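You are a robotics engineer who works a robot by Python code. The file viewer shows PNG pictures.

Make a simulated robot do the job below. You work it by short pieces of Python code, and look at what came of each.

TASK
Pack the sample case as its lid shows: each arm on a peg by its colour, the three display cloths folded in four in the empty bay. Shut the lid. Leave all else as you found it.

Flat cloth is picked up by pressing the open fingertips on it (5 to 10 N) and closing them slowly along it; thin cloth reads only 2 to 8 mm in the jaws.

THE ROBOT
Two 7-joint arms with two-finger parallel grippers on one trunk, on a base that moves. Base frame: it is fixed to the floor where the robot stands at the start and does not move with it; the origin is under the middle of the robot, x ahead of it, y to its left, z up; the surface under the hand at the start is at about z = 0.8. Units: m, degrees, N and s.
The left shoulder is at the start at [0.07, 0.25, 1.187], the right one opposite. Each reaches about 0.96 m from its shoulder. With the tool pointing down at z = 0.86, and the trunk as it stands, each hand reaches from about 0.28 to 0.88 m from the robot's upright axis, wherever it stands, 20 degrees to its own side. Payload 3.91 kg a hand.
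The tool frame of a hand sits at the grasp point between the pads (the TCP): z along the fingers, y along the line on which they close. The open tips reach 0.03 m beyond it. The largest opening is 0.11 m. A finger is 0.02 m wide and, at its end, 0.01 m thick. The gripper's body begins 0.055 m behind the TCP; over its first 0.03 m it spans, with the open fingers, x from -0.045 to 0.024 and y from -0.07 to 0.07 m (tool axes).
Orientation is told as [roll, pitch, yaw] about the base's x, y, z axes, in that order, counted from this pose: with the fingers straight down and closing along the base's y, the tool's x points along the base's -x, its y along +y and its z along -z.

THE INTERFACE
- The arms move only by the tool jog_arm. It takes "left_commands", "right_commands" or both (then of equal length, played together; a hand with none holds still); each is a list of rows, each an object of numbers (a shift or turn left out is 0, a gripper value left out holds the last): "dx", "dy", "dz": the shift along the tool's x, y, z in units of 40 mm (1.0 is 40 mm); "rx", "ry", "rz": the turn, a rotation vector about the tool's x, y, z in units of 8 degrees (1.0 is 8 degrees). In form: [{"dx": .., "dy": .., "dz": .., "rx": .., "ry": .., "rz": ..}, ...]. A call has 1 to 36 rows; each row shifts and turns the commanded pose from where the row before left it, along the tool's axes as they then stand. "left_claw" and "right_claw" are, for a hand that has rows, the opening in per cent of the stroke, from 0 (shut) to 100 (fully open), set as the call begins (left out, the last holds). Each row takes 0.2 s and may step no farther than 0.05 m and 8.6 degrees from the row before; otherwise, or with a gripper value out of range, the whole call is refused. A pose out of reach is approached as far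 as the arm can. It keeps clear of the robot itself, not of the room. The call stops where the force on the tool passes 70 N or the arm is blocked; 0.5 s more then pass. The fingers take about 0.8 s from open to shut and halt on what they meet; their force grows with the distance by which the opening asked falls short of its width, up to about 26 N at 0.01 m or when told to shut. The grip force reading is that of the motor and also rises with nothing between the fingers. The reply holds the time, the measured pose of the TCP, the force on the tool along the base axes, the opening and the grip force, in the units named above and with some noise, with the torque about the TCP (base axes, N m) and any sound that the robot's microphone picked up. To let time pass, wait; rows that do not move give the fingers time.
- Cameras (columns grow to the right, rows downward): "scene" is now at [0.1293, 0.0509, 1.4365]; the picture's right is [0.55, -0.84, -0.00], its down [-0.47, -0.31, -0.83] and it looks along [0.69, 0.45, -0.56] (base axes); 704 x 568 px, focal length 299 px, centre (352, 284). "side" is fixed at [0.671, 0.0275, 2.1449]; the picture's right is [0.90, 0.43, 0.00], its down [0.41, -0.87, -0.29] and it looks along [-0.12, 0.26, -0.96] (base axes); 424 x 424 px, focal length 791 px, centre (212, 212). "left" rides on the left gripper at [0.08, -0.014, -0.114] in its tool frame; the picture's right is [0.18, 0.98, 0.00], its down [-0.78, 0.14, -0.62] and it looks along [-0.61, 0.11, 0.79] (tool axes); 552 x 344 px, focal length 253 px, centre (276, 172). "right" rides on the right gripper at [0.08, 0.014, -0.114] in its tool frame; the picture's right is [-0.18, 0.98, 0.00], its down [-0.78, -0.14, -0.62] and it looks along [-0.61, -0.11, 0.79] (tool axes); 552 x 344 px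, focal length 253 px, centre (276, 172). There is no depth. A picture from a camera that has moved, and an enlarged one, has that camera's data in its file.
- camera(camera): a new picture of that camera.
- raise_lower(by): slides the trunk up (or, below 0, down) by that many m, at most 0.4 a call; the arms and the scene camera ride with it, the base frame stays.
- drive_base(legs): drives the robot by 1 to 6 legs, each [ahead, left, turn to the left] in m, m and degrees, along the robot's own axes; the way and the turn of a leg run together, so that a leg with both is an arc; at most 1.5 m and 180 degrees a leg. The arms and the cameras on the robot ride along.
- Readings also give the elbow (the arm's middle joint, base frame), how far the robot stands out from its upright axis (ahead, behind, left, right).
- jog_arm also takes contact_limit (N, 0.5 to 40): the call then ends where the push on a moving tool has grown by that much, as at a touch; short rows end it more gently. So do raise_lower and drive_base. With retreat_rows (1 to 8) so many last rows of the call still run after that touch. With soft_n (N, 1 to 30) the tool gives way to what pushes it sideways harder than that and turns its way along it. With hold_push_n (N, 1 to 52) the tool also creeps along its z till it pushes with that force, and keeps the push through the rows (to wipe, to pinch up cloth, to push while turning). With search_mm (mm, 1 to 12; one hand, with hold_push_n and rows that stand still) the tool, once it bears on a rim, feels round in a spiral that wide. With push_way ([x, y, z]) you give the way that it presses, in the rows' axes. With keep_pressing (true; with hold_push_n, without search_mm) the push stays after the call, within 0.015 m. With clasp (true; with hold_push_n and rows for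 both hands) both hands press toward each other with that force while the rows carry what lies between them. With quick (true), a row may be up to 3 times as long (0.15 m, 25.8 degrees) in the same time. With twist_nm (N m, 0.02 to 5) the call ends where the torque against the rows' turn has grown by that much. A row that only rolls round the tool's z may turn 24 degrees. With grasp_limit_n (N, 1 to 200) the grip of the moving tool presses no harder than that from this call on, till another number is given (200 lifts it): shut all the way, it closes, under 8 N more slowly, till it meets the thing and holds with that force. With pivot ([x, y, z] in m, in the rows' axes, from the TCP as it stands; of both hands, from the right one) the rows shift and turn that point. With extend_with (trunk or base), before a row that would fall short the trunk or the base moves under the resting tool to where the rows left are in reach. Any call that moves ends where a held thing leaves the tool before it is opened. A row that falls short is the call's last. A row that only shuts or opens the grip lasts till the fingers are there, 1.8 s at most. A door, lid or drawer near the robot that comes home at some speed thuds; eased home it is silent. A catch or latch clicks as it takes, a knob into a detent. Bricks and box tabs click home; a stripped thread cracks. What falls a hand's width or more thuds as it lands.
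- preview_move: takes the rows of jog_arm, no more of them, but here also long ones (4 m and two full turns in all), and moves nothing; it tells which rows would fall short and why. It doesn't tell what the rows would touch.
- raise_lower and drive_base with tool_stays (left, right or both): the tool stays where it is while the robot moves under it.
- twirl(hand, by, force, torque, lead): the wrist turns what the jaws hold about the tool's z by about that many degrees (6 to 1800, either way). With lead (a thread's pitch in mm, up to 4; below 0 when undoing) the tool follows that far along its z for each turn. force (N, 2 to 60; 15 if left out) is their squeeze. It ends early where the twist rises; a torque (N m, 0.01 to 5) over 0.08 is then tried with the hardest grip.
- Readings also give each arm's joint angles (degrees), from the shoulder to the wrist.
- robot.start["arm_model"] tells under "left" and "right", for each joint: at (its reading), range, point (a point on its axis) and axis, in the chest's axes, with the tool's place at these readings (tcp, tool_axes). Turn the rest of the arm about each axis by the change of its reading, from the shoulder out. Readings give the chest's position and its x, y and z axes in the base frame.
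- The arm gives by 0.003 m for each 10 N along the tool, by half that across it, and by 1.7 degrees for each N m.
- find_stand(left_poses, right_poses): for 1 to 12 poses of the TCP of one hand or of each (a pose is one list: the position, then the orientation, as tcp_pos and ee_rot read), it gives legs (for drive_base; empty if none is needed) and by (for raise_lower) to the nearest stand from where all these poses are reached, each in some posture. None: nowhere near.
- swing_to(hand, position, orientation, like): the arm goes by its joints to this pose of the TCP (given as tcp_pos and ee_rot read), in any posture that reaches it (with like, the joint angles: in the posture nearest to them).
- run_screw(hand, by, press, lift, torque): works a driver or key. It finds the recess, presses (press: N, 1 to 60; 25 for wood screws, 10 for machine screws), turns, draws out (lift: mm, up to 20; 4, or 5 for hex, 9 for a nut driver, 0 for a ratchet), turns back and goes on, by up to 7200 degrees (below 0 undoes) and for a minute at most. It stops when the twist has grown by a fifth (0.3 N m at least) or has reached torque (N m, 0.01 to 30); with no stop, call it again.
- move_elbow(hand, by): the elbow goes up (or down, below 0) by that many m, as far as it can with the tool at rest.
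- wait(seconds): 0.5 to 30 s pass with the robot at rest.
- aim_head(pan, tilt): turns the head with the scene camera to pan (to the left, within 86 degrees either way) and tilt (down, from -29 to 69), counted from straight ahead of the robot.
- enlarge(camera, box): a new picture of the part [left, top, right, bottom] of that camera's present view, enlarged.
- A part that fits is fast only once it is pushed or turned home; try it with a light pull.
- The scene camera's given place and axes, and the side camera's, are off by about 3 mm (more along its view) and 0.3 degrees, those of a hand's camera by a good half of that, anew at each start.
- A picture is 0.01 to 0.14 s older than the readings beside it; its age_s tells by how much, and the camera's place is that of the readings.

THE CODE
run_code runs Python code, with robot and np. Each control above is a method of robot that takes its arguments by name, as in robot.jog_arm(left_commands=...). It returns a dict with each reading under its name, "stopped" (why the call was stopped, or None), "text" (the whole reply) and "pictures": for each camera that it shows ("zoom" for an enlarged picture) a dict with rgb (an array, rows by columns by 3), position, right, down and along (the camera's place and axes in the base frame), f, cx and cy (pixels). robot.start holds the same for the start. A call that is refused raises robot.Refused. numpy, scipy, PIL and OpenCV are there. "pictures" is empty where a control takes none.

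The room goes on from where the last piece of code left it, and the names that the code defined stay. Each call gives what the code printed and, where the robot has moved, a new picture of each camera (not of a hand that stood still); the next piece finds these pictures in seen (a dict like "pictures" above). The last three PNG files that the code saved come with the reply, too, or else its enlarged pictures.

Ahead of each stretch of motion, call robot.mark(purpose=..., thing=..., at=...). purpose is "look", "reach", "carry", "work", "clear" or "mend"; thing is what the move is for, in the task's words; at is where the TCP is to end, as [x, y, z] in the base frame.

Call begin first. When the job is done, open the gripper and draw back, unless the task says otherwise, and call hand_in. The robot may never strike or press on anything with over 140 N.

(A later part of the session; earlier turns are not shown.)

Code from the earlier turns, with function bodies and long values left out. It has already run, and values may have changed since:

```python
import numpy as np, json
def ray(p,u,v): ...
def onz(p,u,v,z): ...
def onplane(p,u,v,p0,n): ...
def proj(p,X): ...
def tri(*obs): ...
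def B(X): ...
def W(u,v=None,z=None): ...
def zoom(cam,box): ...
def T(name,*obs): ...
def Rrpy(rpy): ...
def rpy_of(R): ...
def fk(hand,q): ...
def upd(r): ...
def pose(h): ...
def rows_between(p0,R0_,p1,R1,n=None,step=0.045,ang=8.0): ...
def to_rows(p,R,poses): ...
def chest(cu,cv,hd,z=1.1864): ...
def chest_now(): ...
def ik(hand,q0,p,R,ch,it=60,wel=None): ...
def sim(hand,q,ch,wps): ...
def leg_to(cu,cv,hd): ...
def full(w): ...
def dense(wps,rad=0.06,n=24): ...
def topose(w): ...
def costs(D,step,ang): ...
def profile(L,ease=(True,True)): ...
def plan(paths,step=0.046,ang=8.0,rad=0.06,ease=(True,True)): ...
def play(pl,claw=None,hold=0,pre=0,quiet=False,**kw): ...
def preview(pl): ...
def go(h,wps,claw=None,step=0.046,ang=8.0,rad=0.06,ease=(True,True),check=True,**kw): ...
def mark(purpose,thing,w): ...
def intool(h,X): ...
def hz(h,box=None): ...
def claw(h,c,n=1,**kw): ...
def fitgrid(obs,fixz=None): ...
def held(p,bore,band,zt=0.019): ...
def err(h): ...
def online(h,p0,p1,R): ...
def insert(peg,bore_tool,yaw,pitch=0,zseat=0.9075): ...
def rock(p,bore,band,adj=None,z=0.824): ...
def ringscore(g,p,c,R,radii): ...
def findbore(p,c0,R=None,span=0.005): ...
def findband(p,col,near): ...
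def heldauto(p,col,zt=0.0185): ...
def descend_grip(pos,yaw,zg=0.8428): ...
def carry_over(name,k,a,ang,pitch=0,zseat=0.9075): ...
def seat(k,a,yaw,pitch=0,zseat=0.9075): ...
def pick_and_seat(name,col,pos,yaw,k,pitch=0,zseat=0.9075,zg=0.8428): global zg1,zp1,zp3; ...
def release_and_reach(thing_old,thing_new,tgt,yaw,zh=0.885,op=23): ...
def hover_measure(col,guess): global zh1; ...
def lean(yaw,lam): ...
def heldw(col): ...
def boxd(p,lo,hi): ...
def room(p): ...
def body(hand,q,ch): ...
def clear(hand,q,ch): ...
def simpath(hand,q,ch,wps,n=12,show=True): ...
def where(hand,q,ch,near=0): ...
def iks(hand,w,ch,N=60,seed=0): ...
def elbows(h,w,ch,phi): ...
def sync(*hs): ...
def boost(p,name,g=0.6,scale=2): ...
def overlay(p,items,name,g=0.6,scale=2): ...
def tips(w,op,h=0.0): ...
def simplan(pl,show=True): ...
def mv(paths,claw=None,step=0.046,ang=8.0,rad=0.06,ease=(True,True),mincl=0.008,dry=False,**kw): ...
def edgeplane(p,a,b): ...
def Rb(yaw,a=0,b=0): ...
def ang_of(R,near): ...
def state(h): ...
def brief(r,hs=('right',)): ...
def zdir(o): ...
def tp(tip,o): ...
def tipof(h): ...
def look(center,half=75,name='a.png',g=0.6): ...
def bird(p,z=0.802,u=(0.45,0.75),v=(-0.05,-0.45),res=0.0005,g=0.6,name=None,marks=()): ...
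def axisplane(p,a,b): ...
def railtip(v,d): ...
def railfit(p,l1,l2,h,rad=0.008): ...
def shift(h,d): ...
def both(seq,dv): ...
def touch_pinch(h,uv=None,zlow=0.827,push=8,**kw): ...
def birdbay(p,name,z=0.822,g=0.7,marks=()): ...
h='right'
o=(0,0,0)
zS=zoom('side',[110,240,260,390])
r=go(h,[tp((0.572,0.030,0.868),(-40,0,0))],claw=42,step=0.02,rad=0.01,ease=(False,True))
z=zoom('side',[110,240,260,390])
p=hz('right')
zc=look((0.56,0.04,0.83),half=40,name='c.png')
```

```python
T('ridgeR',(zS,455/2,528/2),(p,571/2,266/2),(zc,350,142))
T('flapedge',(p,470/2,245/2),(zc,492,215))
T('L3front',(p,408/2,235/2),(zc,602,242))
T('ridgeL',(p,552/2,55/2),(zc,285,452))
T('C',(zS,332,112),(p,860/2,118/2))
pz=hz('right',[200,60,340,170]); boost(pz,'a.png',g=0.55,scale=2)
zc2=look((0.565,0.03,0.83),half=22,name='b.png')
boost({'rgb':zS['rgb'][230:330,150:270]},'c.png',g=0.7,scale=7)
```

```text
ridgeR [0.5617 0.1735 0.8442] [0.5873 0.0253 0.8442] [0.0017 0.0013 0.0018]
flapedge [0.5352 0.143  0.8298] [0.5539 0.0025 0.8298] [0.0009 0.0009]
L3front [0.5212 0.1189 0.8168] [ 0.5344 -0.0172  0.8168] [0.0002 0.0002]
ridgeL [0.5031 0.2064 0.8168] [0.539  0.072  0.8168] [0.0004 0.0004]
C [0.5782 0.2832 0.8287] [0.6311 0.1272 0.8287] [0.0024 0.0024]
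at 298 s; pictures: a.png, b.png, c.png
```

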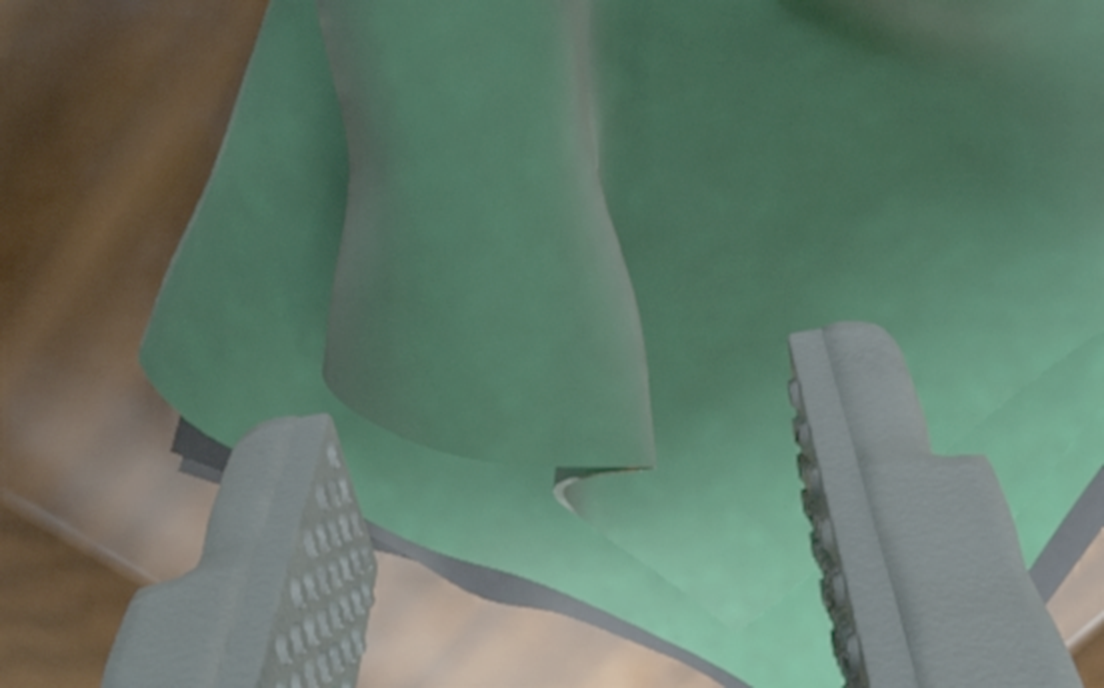

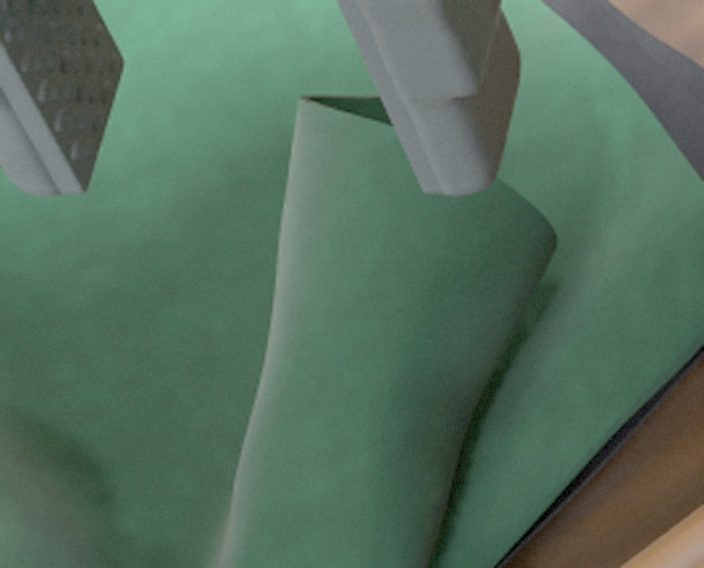

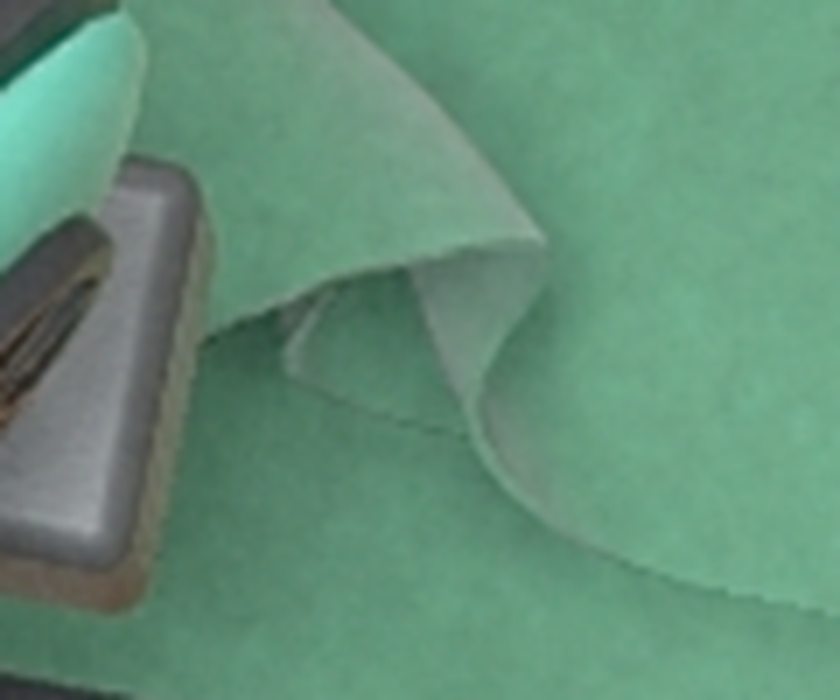

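```python
def ac(a,c,z): return (0.766*a+0.643*c,-0.643*a+0.766*c,z)
o=(-40,0,0)
mark('mend','green display cloth',ac(0.415,0.386,0.852))
r=go(h,[tp(ac(0.415,0.376,0.852),o),tp(ac(0.415,0.376,0.826),o),tp(ac(0.415,0.378,0.8228),o)],claw=49,step=0.012,rad=0.008)
print(tipof(h))
p=hz('right'); boost(p,'a.png',g=0.6,scale=2)
zc=look((0.56,0.04,0.83),half=35,name='b.png')
```

```text
right rows 6 err mm [-0.5 -0.5 -1.2] rot err [-0.1  0.2  0.3]
t 299.3 stopped None
right uvz [0.5605 0.0222 0.8516] ang [-40.3   0.2   0.1] F [ 0.2 -0.3  0.5] w 0.054 gf 0.1 q [67.9, -1.4, -99.4, 79.4, -110.6, 77.8, -83.3] elb [ 0.342 -0.265  1.129]
[0.5604 0.0223 0.8216]
at 299 s; pictures: scene, right, side, a.png, b.png
```

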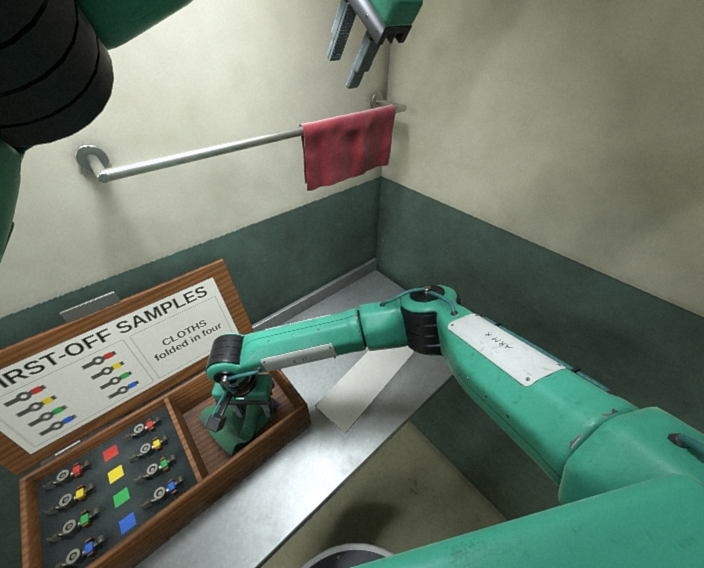

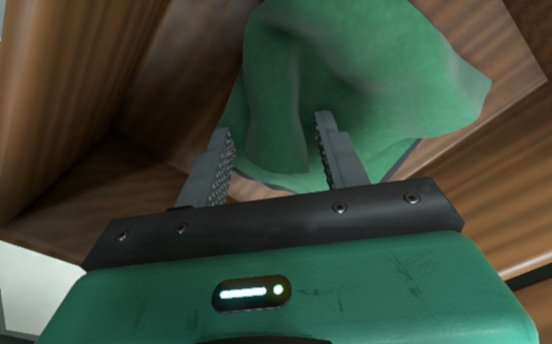

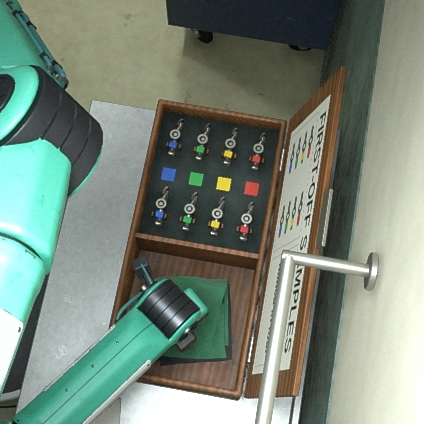

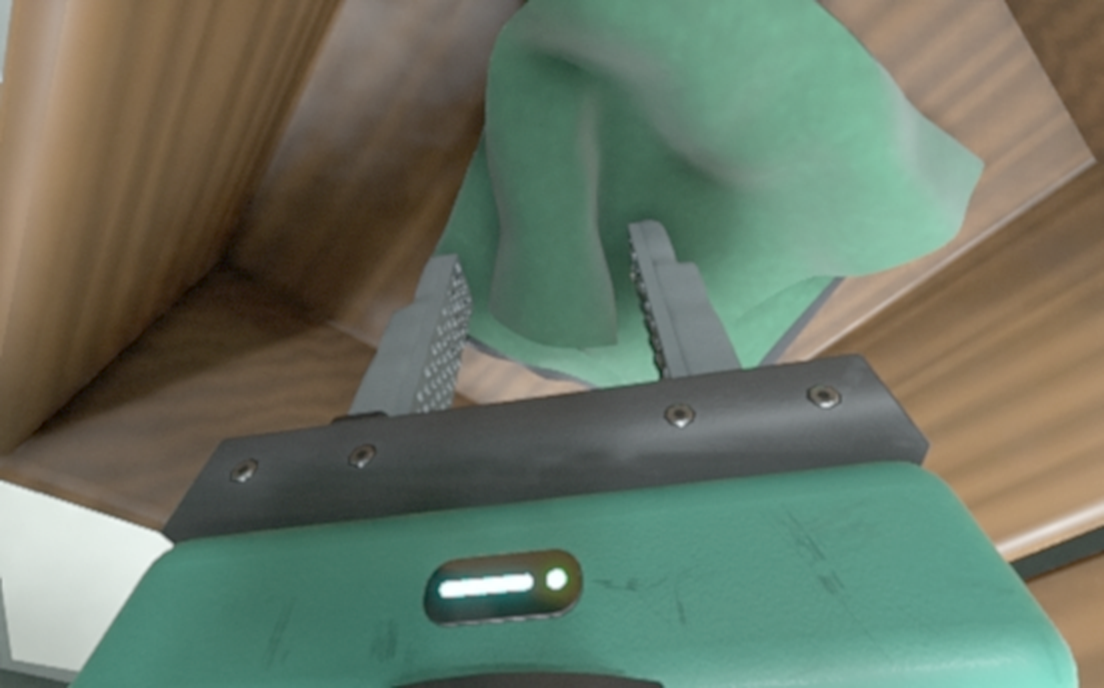

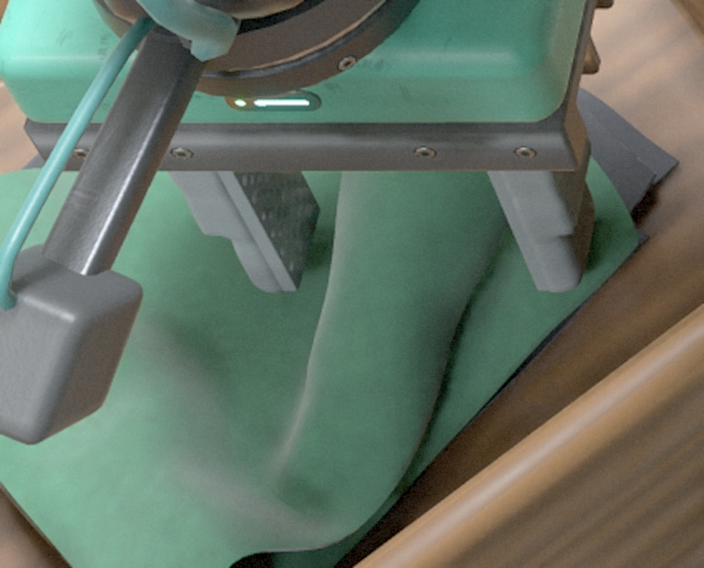

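```python
r=go(h,[tp(ac(0.415,0.385,0.8228),o)],step=0.005,rad=0.004,ease=(False,False),quiet=True)
r=claw(h,0,n=2)
print(tipof(h))
p=hz('right'); boost(p,'a.png',g=0.6,scale=2)
zc=look((0.56,0.04,0.83),half=35,name='b.png')
z=zoom('side',[110,240,260,390]); boost(z,'c.png',g=0.7,scale=2)
```

```text
t 301.0 stopped None
right uvz [0.5654 0.0284 0.8527] ang [-40.2   0.3   0.2] F [0.2 0.1 0.5] w 0.0042 gf 26.3 q [67.9, -2.5, -99.3, 78.0, -110.3, 77.8, -83.7] elb [ 0.345 -0.258  1.129]
[0.5653 0.0286 0.8227]
at 301 s; pictures: scene, right, side, a.png, b.png, c.png
```

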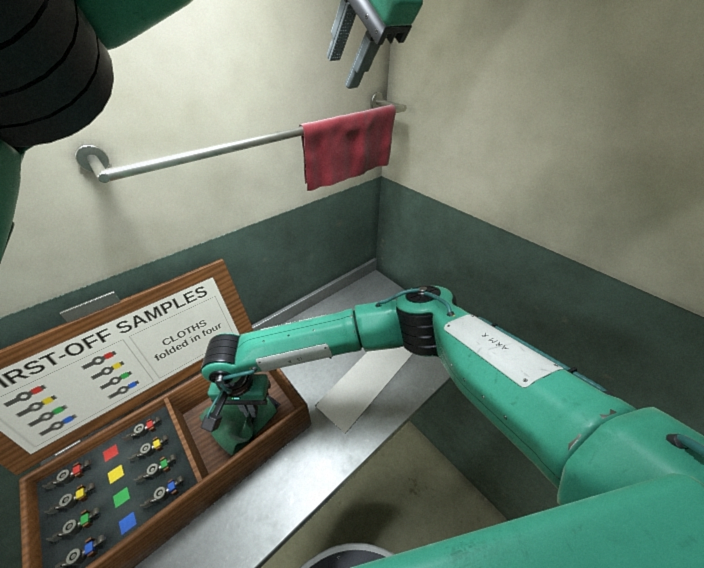

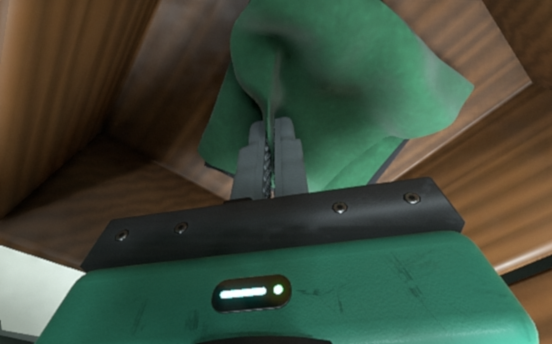

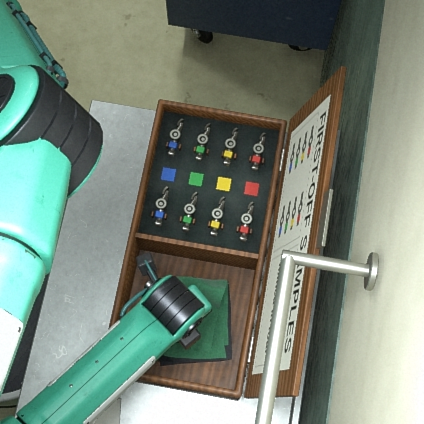

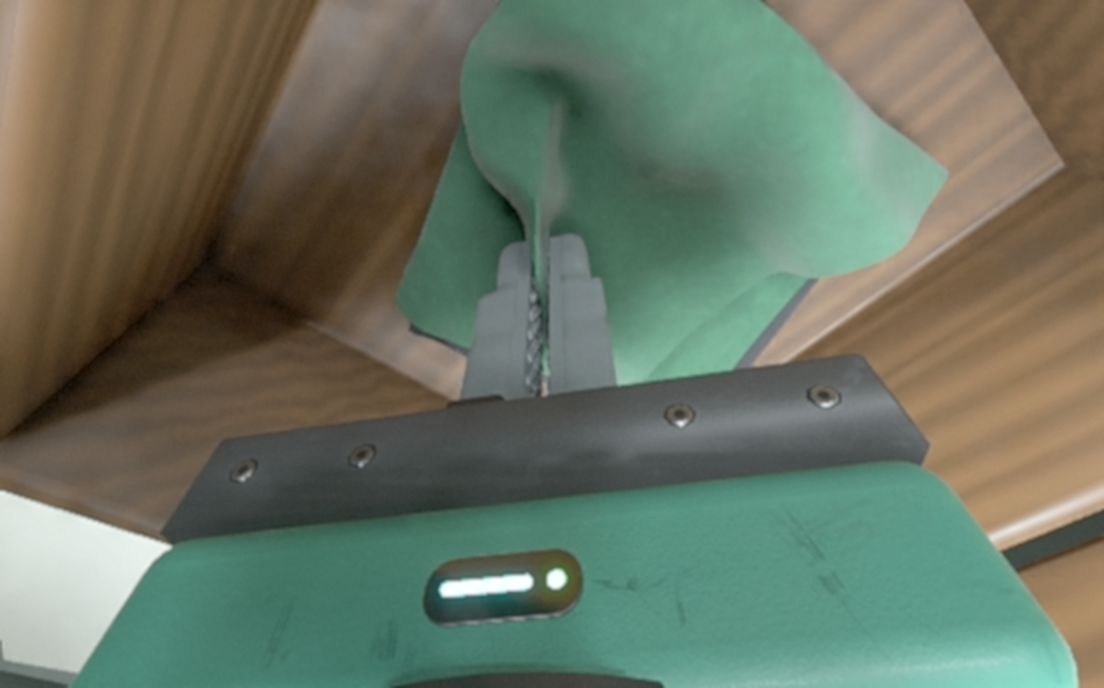

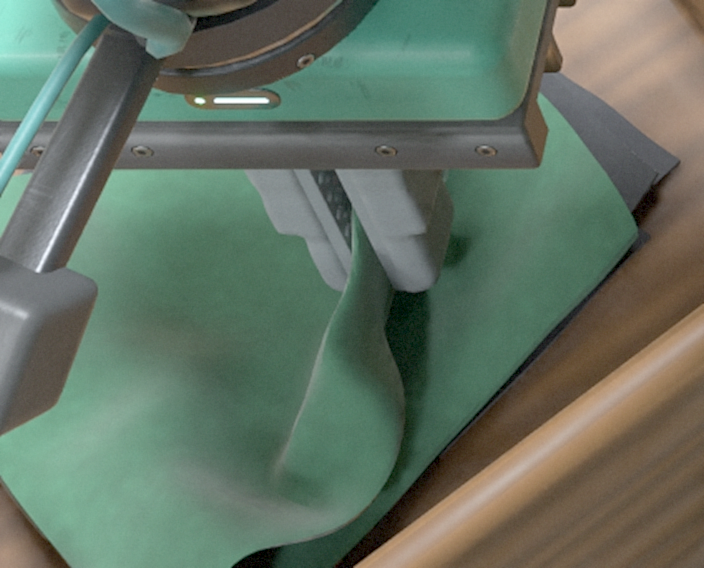

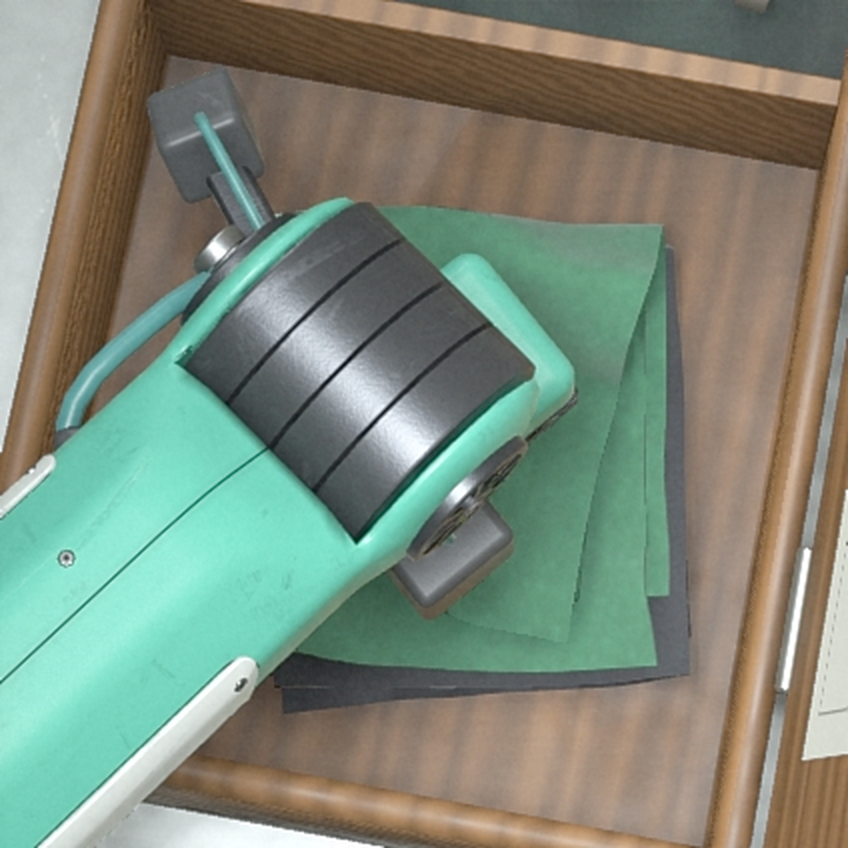

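```python
Cc=np.array([0.631,0.129]); G0=np.array([0.5653,0.0286])
def swing(th,z,r=1.0):
    t=np.radians(th);d=G0-Cc;g=Cc+r*np.array([d[0]*np.cos(t)-d[1]*np.sin(t),d[0]*np.sin(t)+d[1]*np.cos(t)])
    return tp((g[0],g[1],z),(-40+th,0,0))
mark('mend','green display cloth',swing(12.5,0.823))
r=go(h,[swing(1,0.832,0.99),swing(7,0.837,0.985)],step=0.005,rad=0.006,ang=3)
print(tipof(h))
p=hz('right'); boost(p,'a.png',g=0.6,scale=2)
zc=look((0.56,0.05,0.83),half=42,name='b.png')
z=zoom('side',[110,240,260,390]); boost(z,'c.png',g=0.7,scale=2)
```

```text
right rows 7 err mm [ 0.  -0.5 -0.7] rot err [-0.1  0.2  0. ]
t 302.7 stopped None
right uvz [0.5788 0.0224 0.8663] ang [-33.    0.2   0.1] F [-0.2 -0.  -0.1] w 0.0042 gf 26.0 q [69.8, -2.8, -98.9, 76.5, -108.3, 78.1, -92.5] elb [ 0.35  -0.258  1.141]
[0.5788 0.0225 0.8363]
at 303 s; pictures: scene, right, side, a.png, b.png, c.png
```

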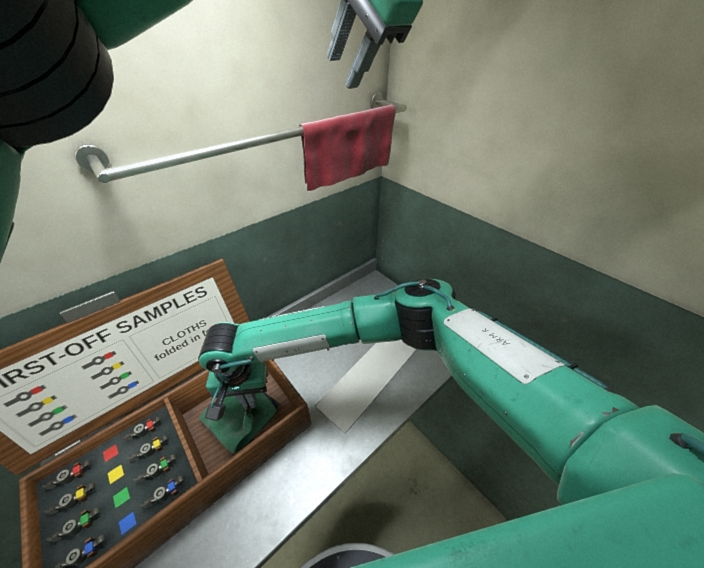

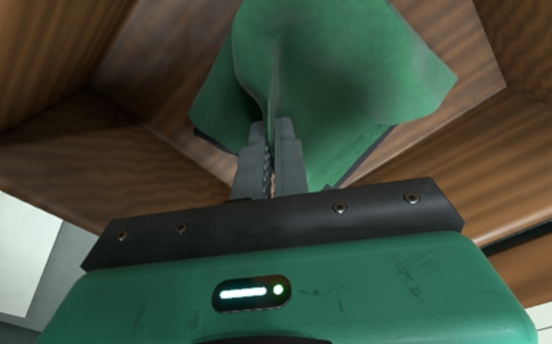

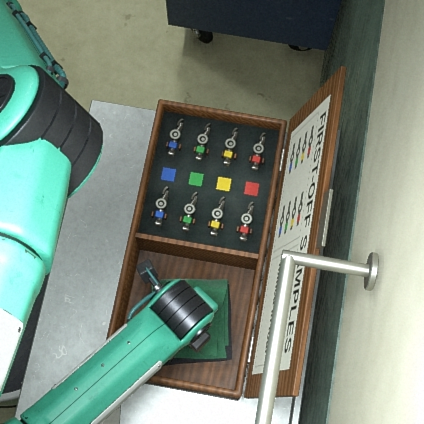

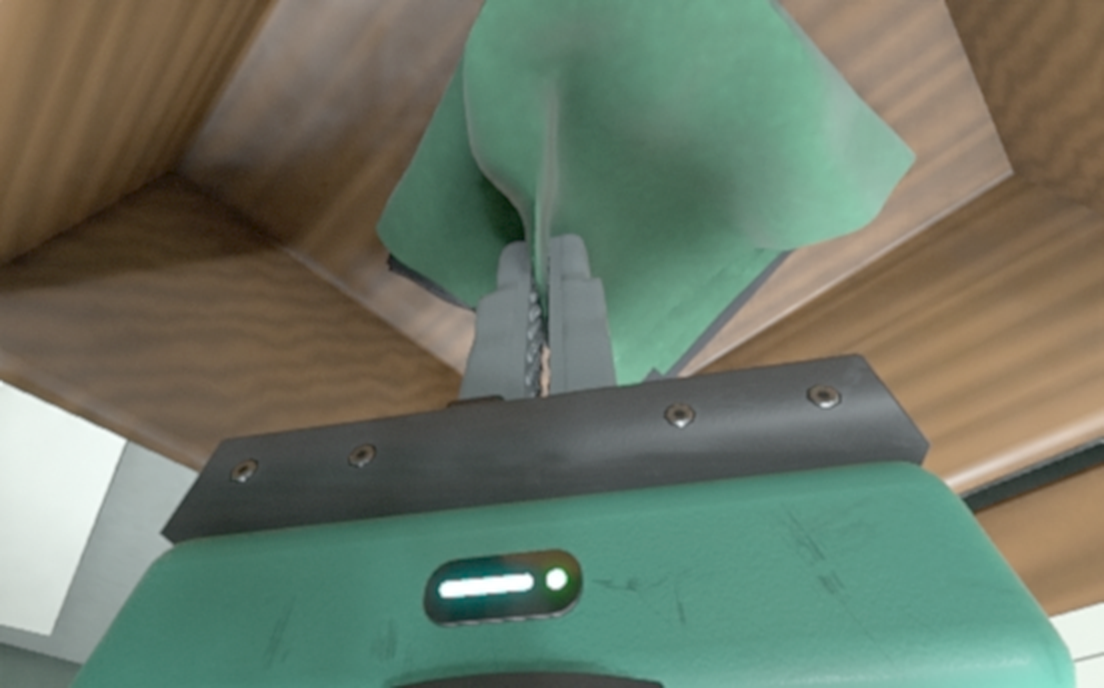

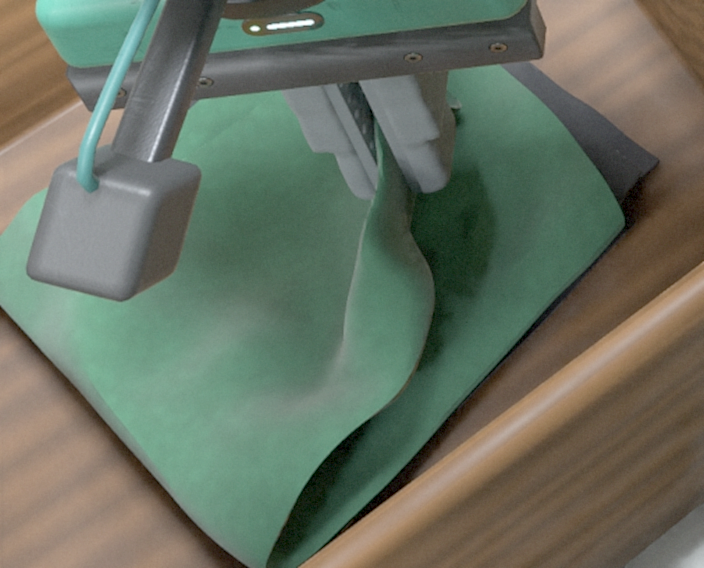

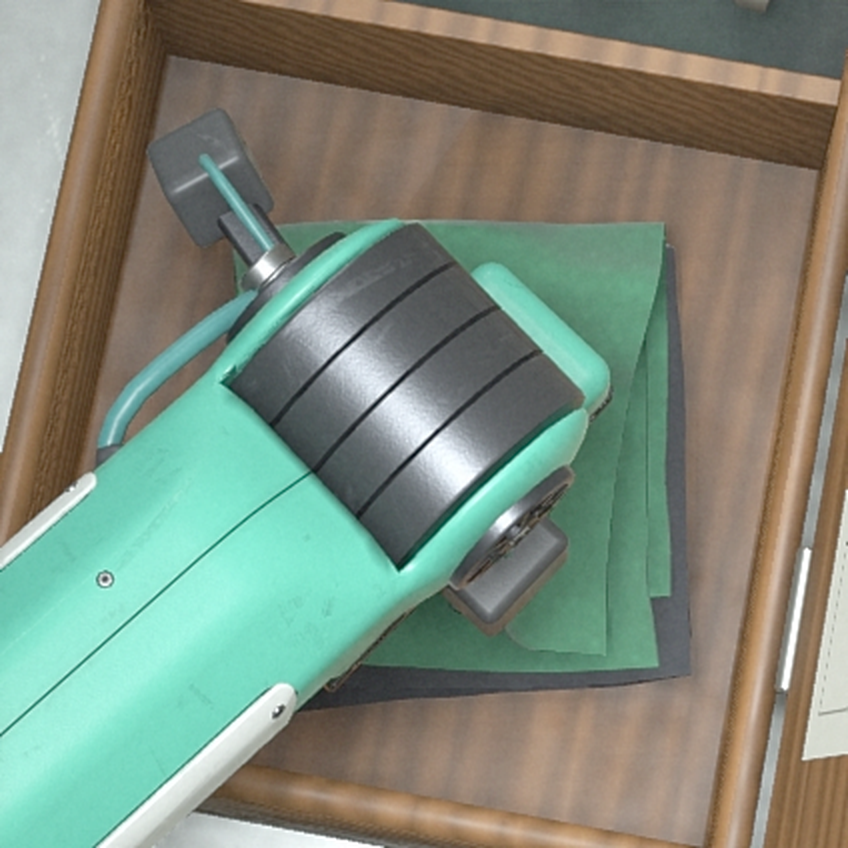

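```python
r=go(h,[swing(12,0.834,0.985),swing(13,0.8245,0.995)],step=0.005,rad=0.006,ang=3)
print(tipof(h))
p=hz('right'); boost(p,'a.png',g=0.6,scale=2)
zc=look((0.56,0.05,0.83),half=42,name='b.png')
z=zoom('side',[110,240,260,390]); boost(z,'c.png',g=0.7,scale=2)
```

```text
right rows 6 err mm [-0.   0.2 -0.7] rot err [-0.   0.2  0.1]
t 304.3 stopped None
right uvz [0.5898 0.0172 0.8538] ang [-27.1   0.1   0.2] F [-0.   0.2  0.7] w 0.0042 gf 26.1 q [69.4, -3.7, -99.7, 72.9, -107.8, 76.6, -100.7] elb [ 0.351 -0.252  1.138]
[0.5897 0.0173 0.8238]
at 304 s; pictures: scene, right, side, a.png, b.png, c.png
```

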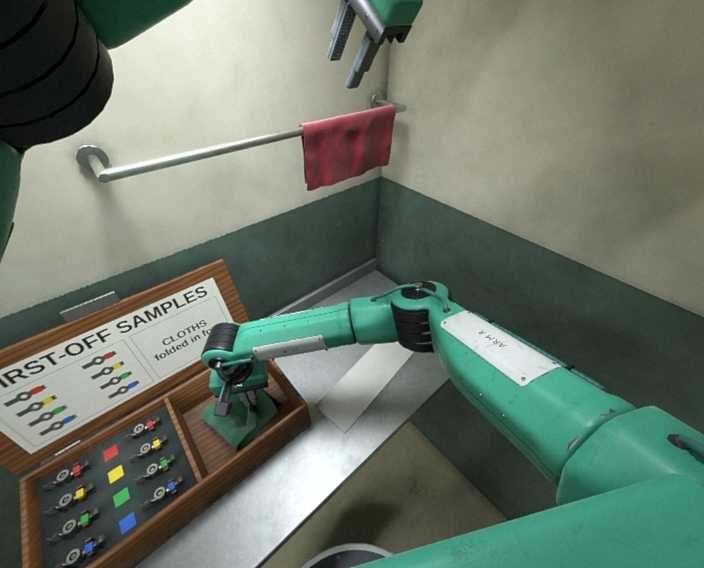

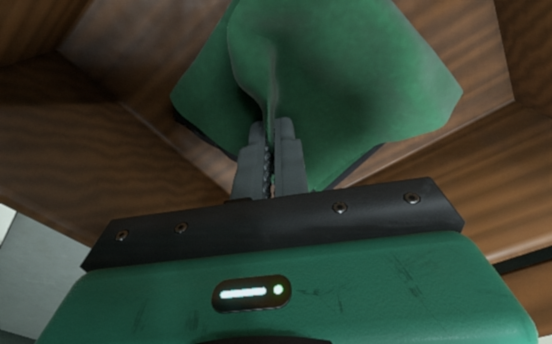

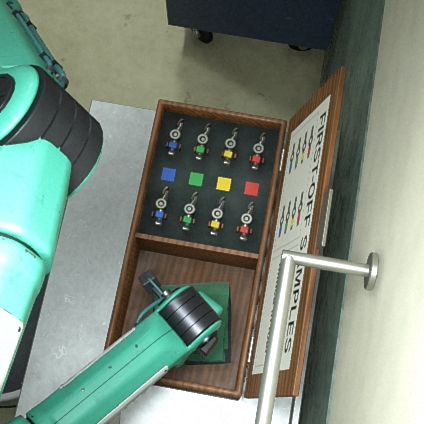

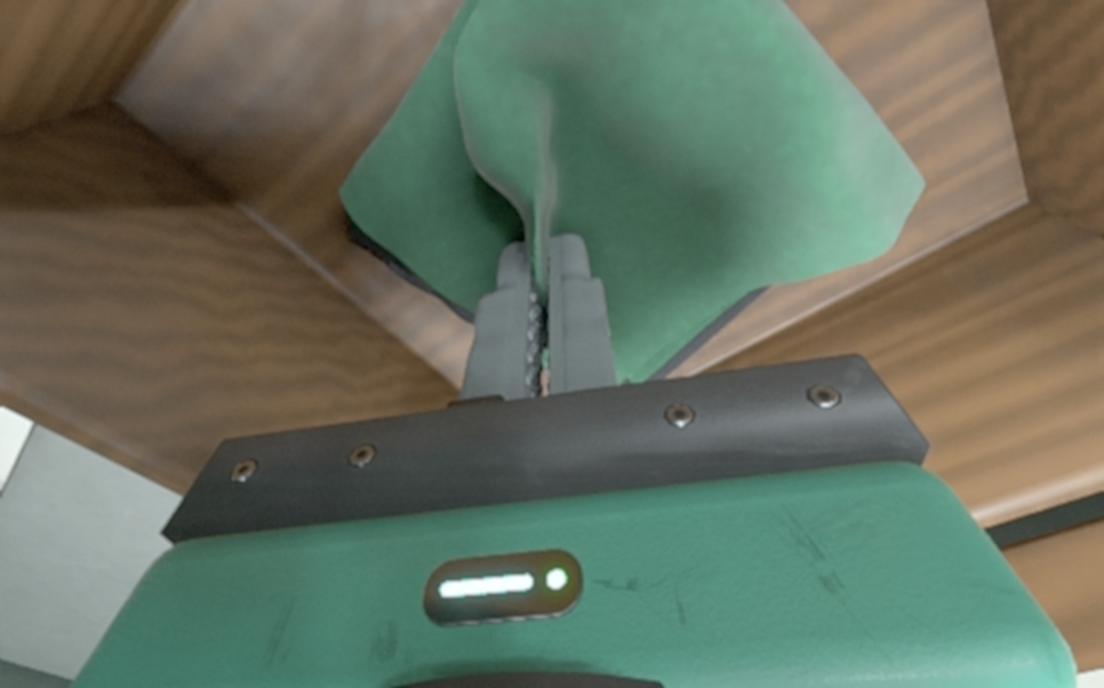

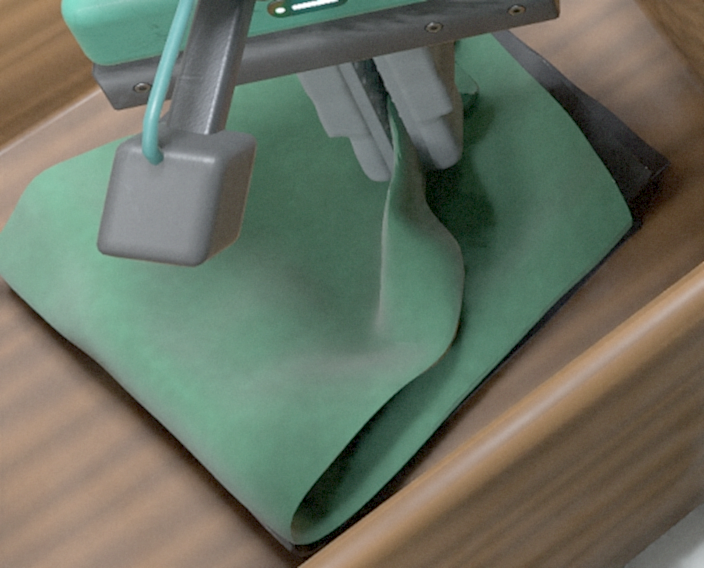

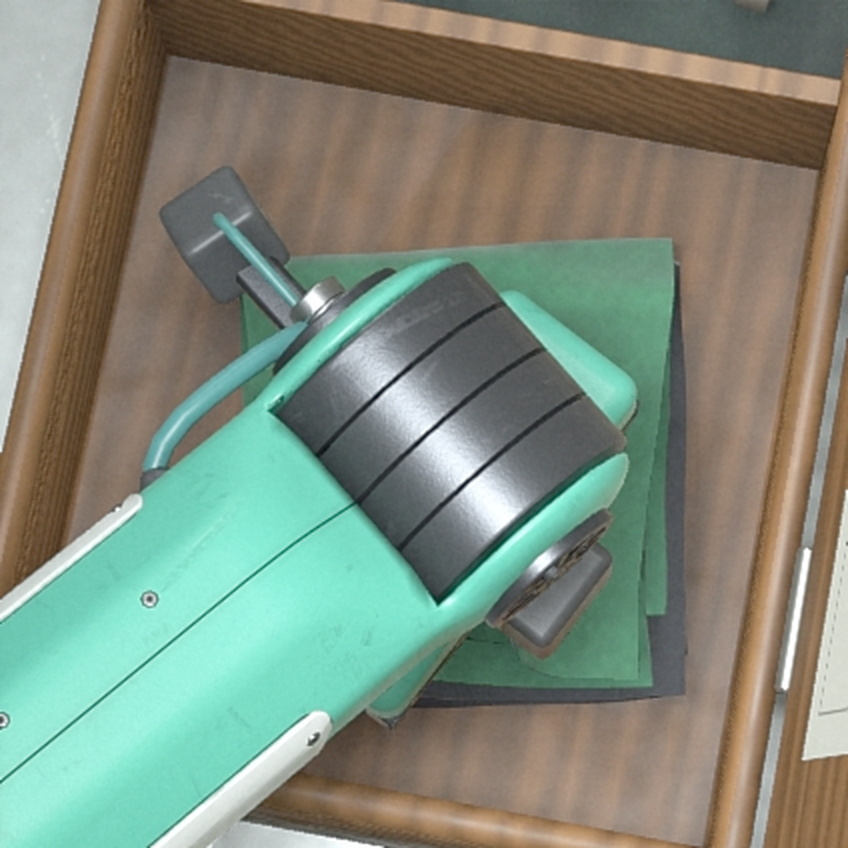

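```python
s=state(h); n=np.array([np.sin(np.radians(27)),np.cos(np.radians(27))])
g=np.array([0.5897,0.0173]); o=(-27,0,0)
mark('mend','green display cloth',(*(g-0.012*n),0.895))
r=go(h,[tp((*(g-0.010*n),0.828),o),tp((*(g-0.012*n),0.866),o)],claw=60,step=0.010,rad=0.006)
print(tipof(h))
p=hz('right'); boost(p,'a.png',g=0.6,scale=2)
zc=look((0.57,0.04,0.83),half=42,name='b.png')
z=zoom('side',[110,240,260,390]); boost(z,'c.png',g=0.7,scale=2)
```

```text
right rows 7 err mm [ 0.4 -1.2 -1.1] rot err [-0.   0.3  0.2]
t 306.4 stopped None
right uvz [0.5846 0.0054 0.8949] ang [-27.2   0.1   0.3] F [ 0.1 -0.   0.2] w 0.0657 gf 0.1 q [71.9, -0.9, -96.9, 78.4, -106.6, 80.2, -99.4] elb [ 0.349 -0.273  1.156]
[0.5845 0.0055 0.8649]
at 306 s; pictures: scene, right, side, a.png, b.png, c.png
```

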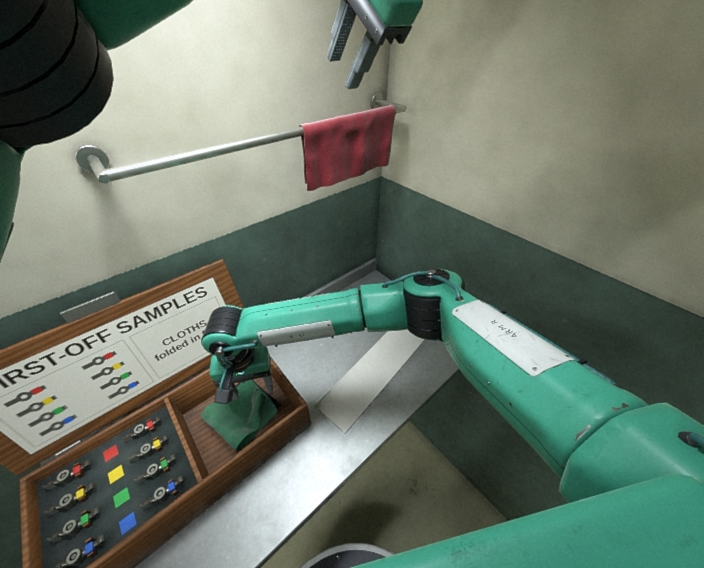

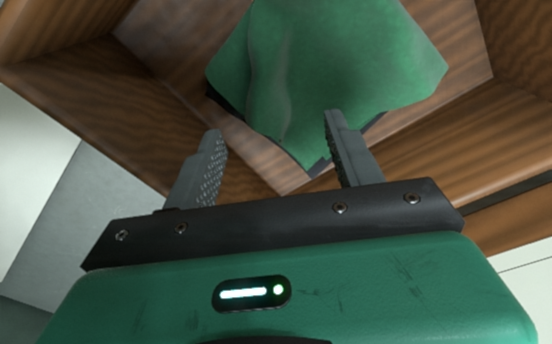

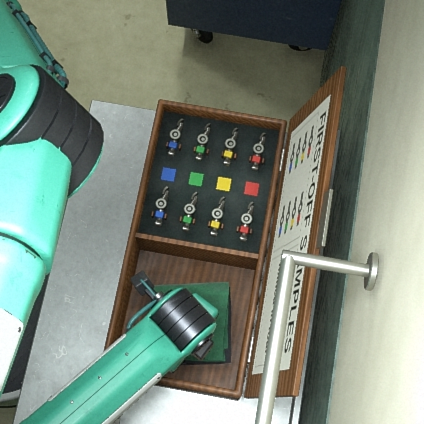

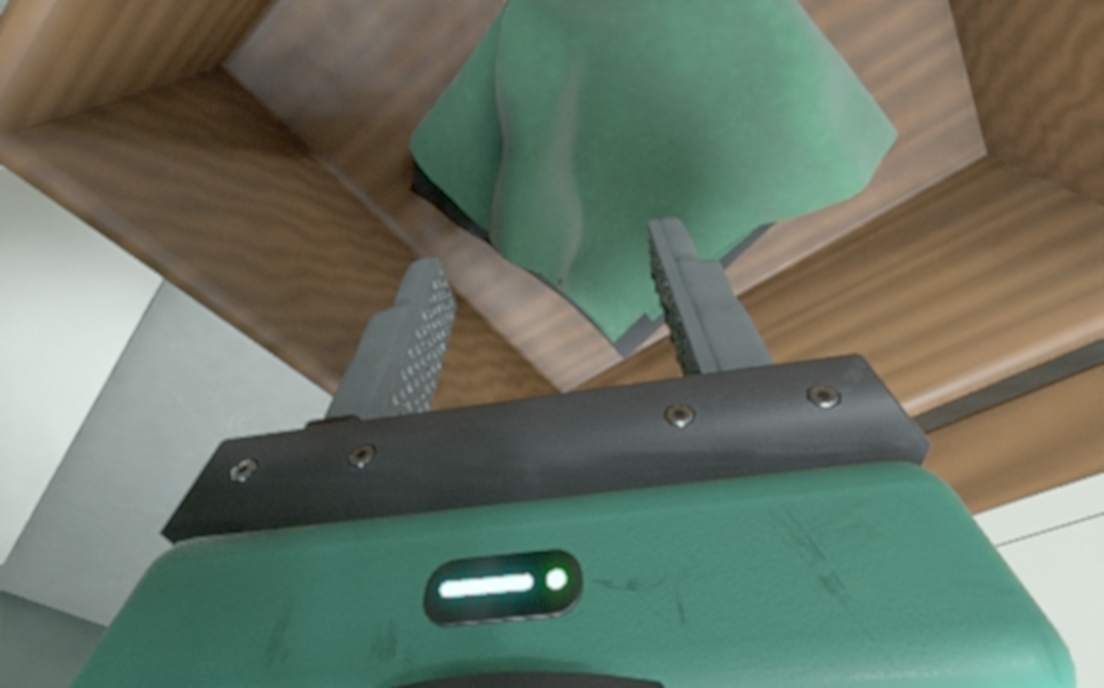

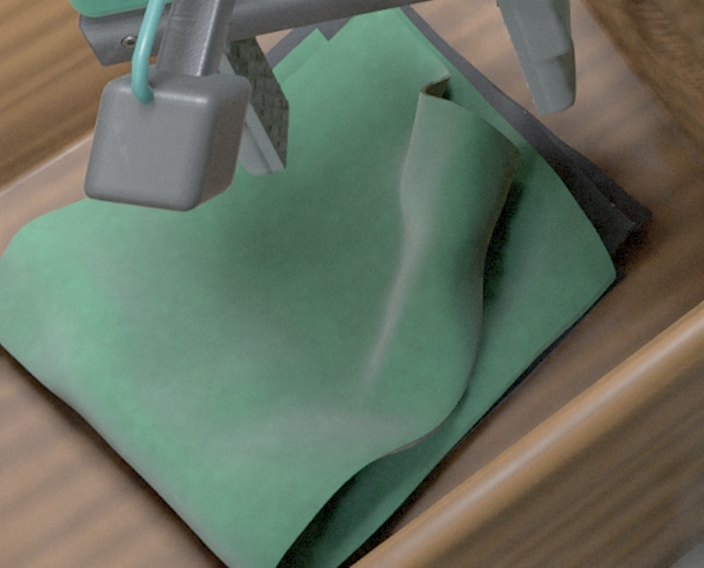

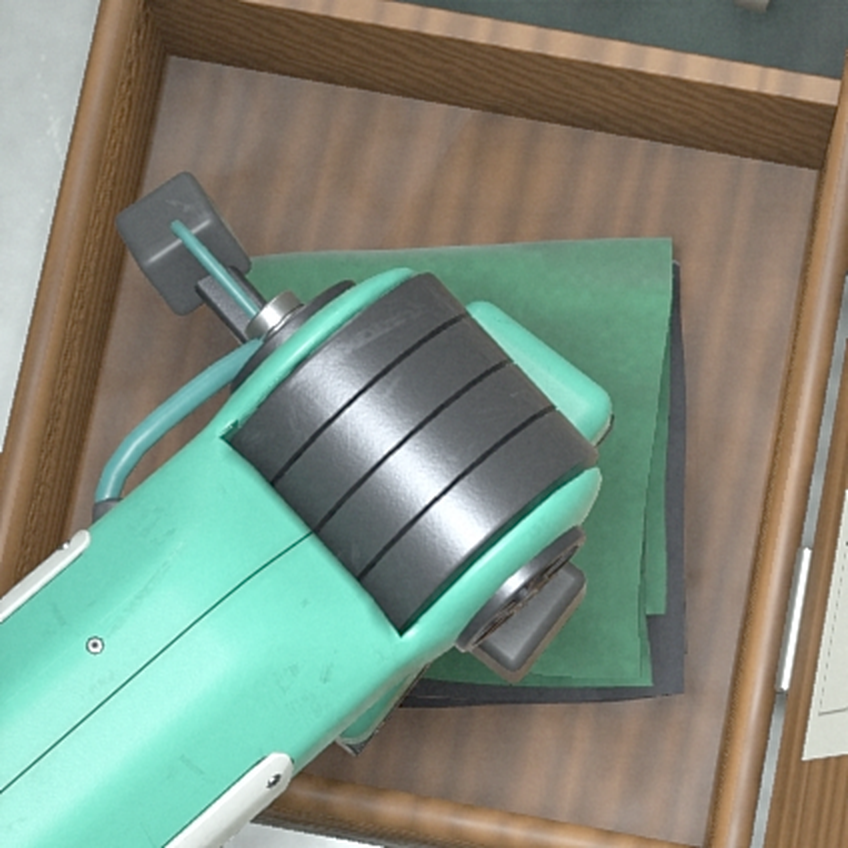

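```python
T('flapcorner',(p,492/2,245/2),(zc,518,150))
T('ridgeR',(p,562/2,283/2),(zc,421,95))
T('L3front',(p,411/2,148/2),(zc,614,280))
T('ridgeM',(p,581/2,215/2),(zc,402,195))
pz=hz('right',[190,30,350,170]); boost(pz,'a.png',g=0.55,scale=2)
zc2=look((0.58,0.0,0.83),half=22,name='b.png')
bird(p,z=0.826,u=(0.49,0.67),v=(0.14,-0.05),res=0.00025,g=0.6,name='c.png')
```

```text
flapcorner [0.5608 0.1317 0.8334] [ 0.5759 -0.0149  0.8334] [0.0016 0.0016]
ridgeR [0.5795 0.1525 0.8483] [0.5992 0.0004 0.8483] [0.0005 0.0005]
L3front [0.5211 0.1168 0.8155] [ 0.5337 -0.0193  0.8155] [0.002 0.002]
ridgeM [0.5683 0.1658 0.8213] [0.5918 0.0162 0.8213] [0.0011 0.0011]
at 306 s; pictures: a.png, b.png, c.png
```

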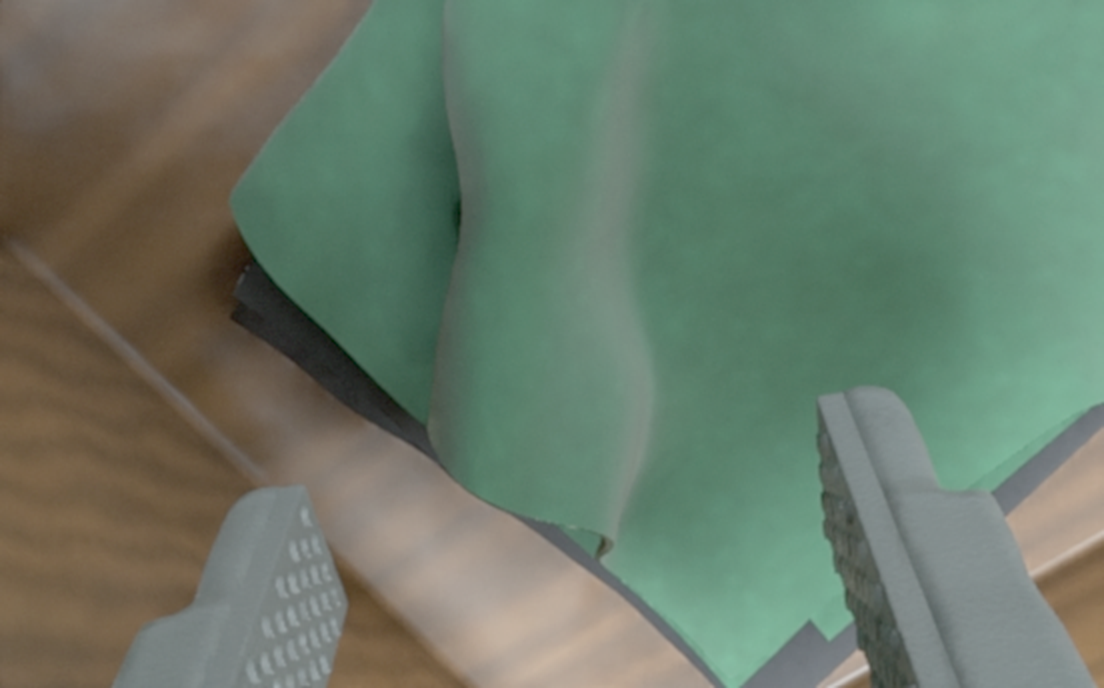

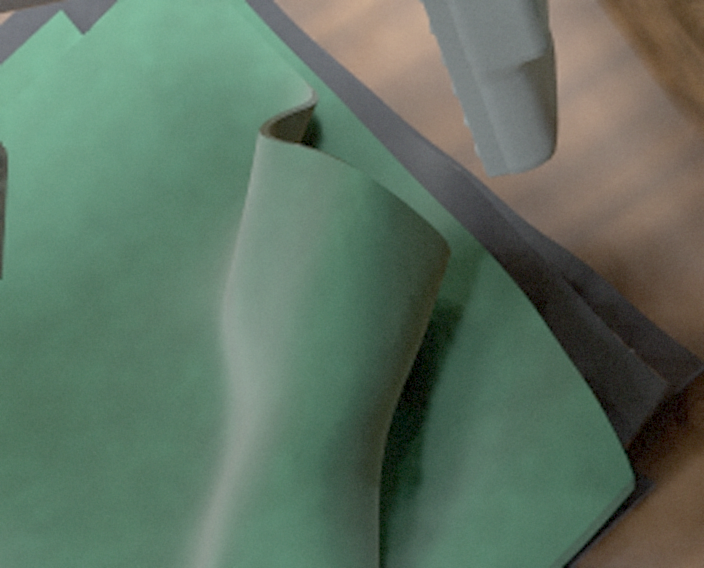

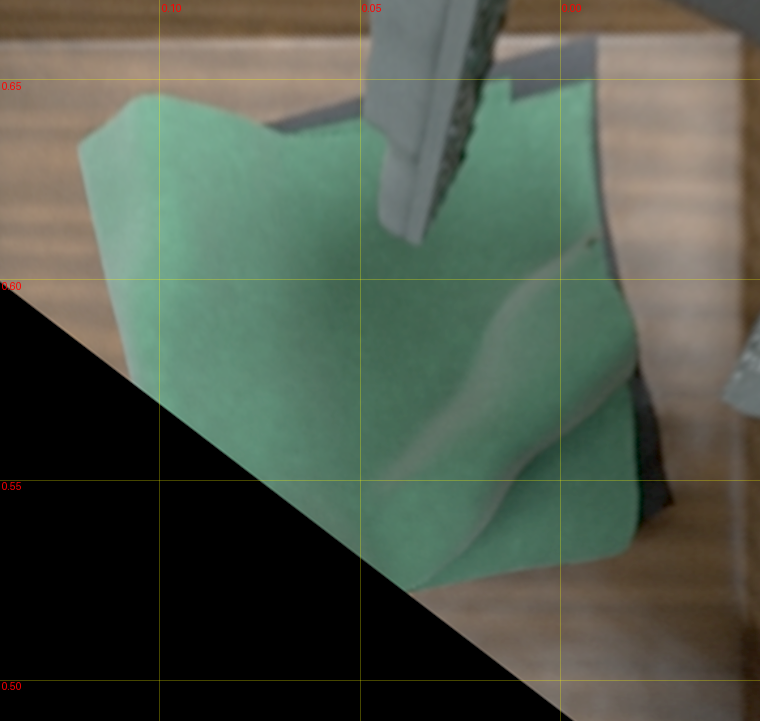

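```python
def ac(a,c,z): return (0.669*a+0.743*c,-0.743*a+0.669*c,z)
o=(-48,0,0)
mark('mend','green display cloth',ac(0.386,0.422,0.853))
r=go(h,[tp(ac(0.386,0.422,0.858),o),tp(ac(0.386,0.422,0.832),o)],claw=23,step=0.008,rad=0.006)
print(tipof(h))
p=hz('right'); boost(p,'a.png',g=0.6,scale=2)
zc=look((0.57,0.0,0.83),half=28,name='b.png')
```

```text
right rows 8 err mm [ 0.1 -0.6 -1.3] rot err [-0.1  0.3  0.2]
t 308.5 stopped None
right uvz [ 0.5718 -0.0051  0.8607] ang [-48.2   0.3   0.1] F [ 0.2 -0.1  0.1] w 0.0258 gf 0.0 q [68.3, 1.1, -97.4, 79.0, -110.2, 78.5, -78.8] elb [ 0.336 -0.281  1.132]
[ 0.5718 -0.0049  0.8307]
at 308 s; pictures: scene, right, side, a.png, b.png
```

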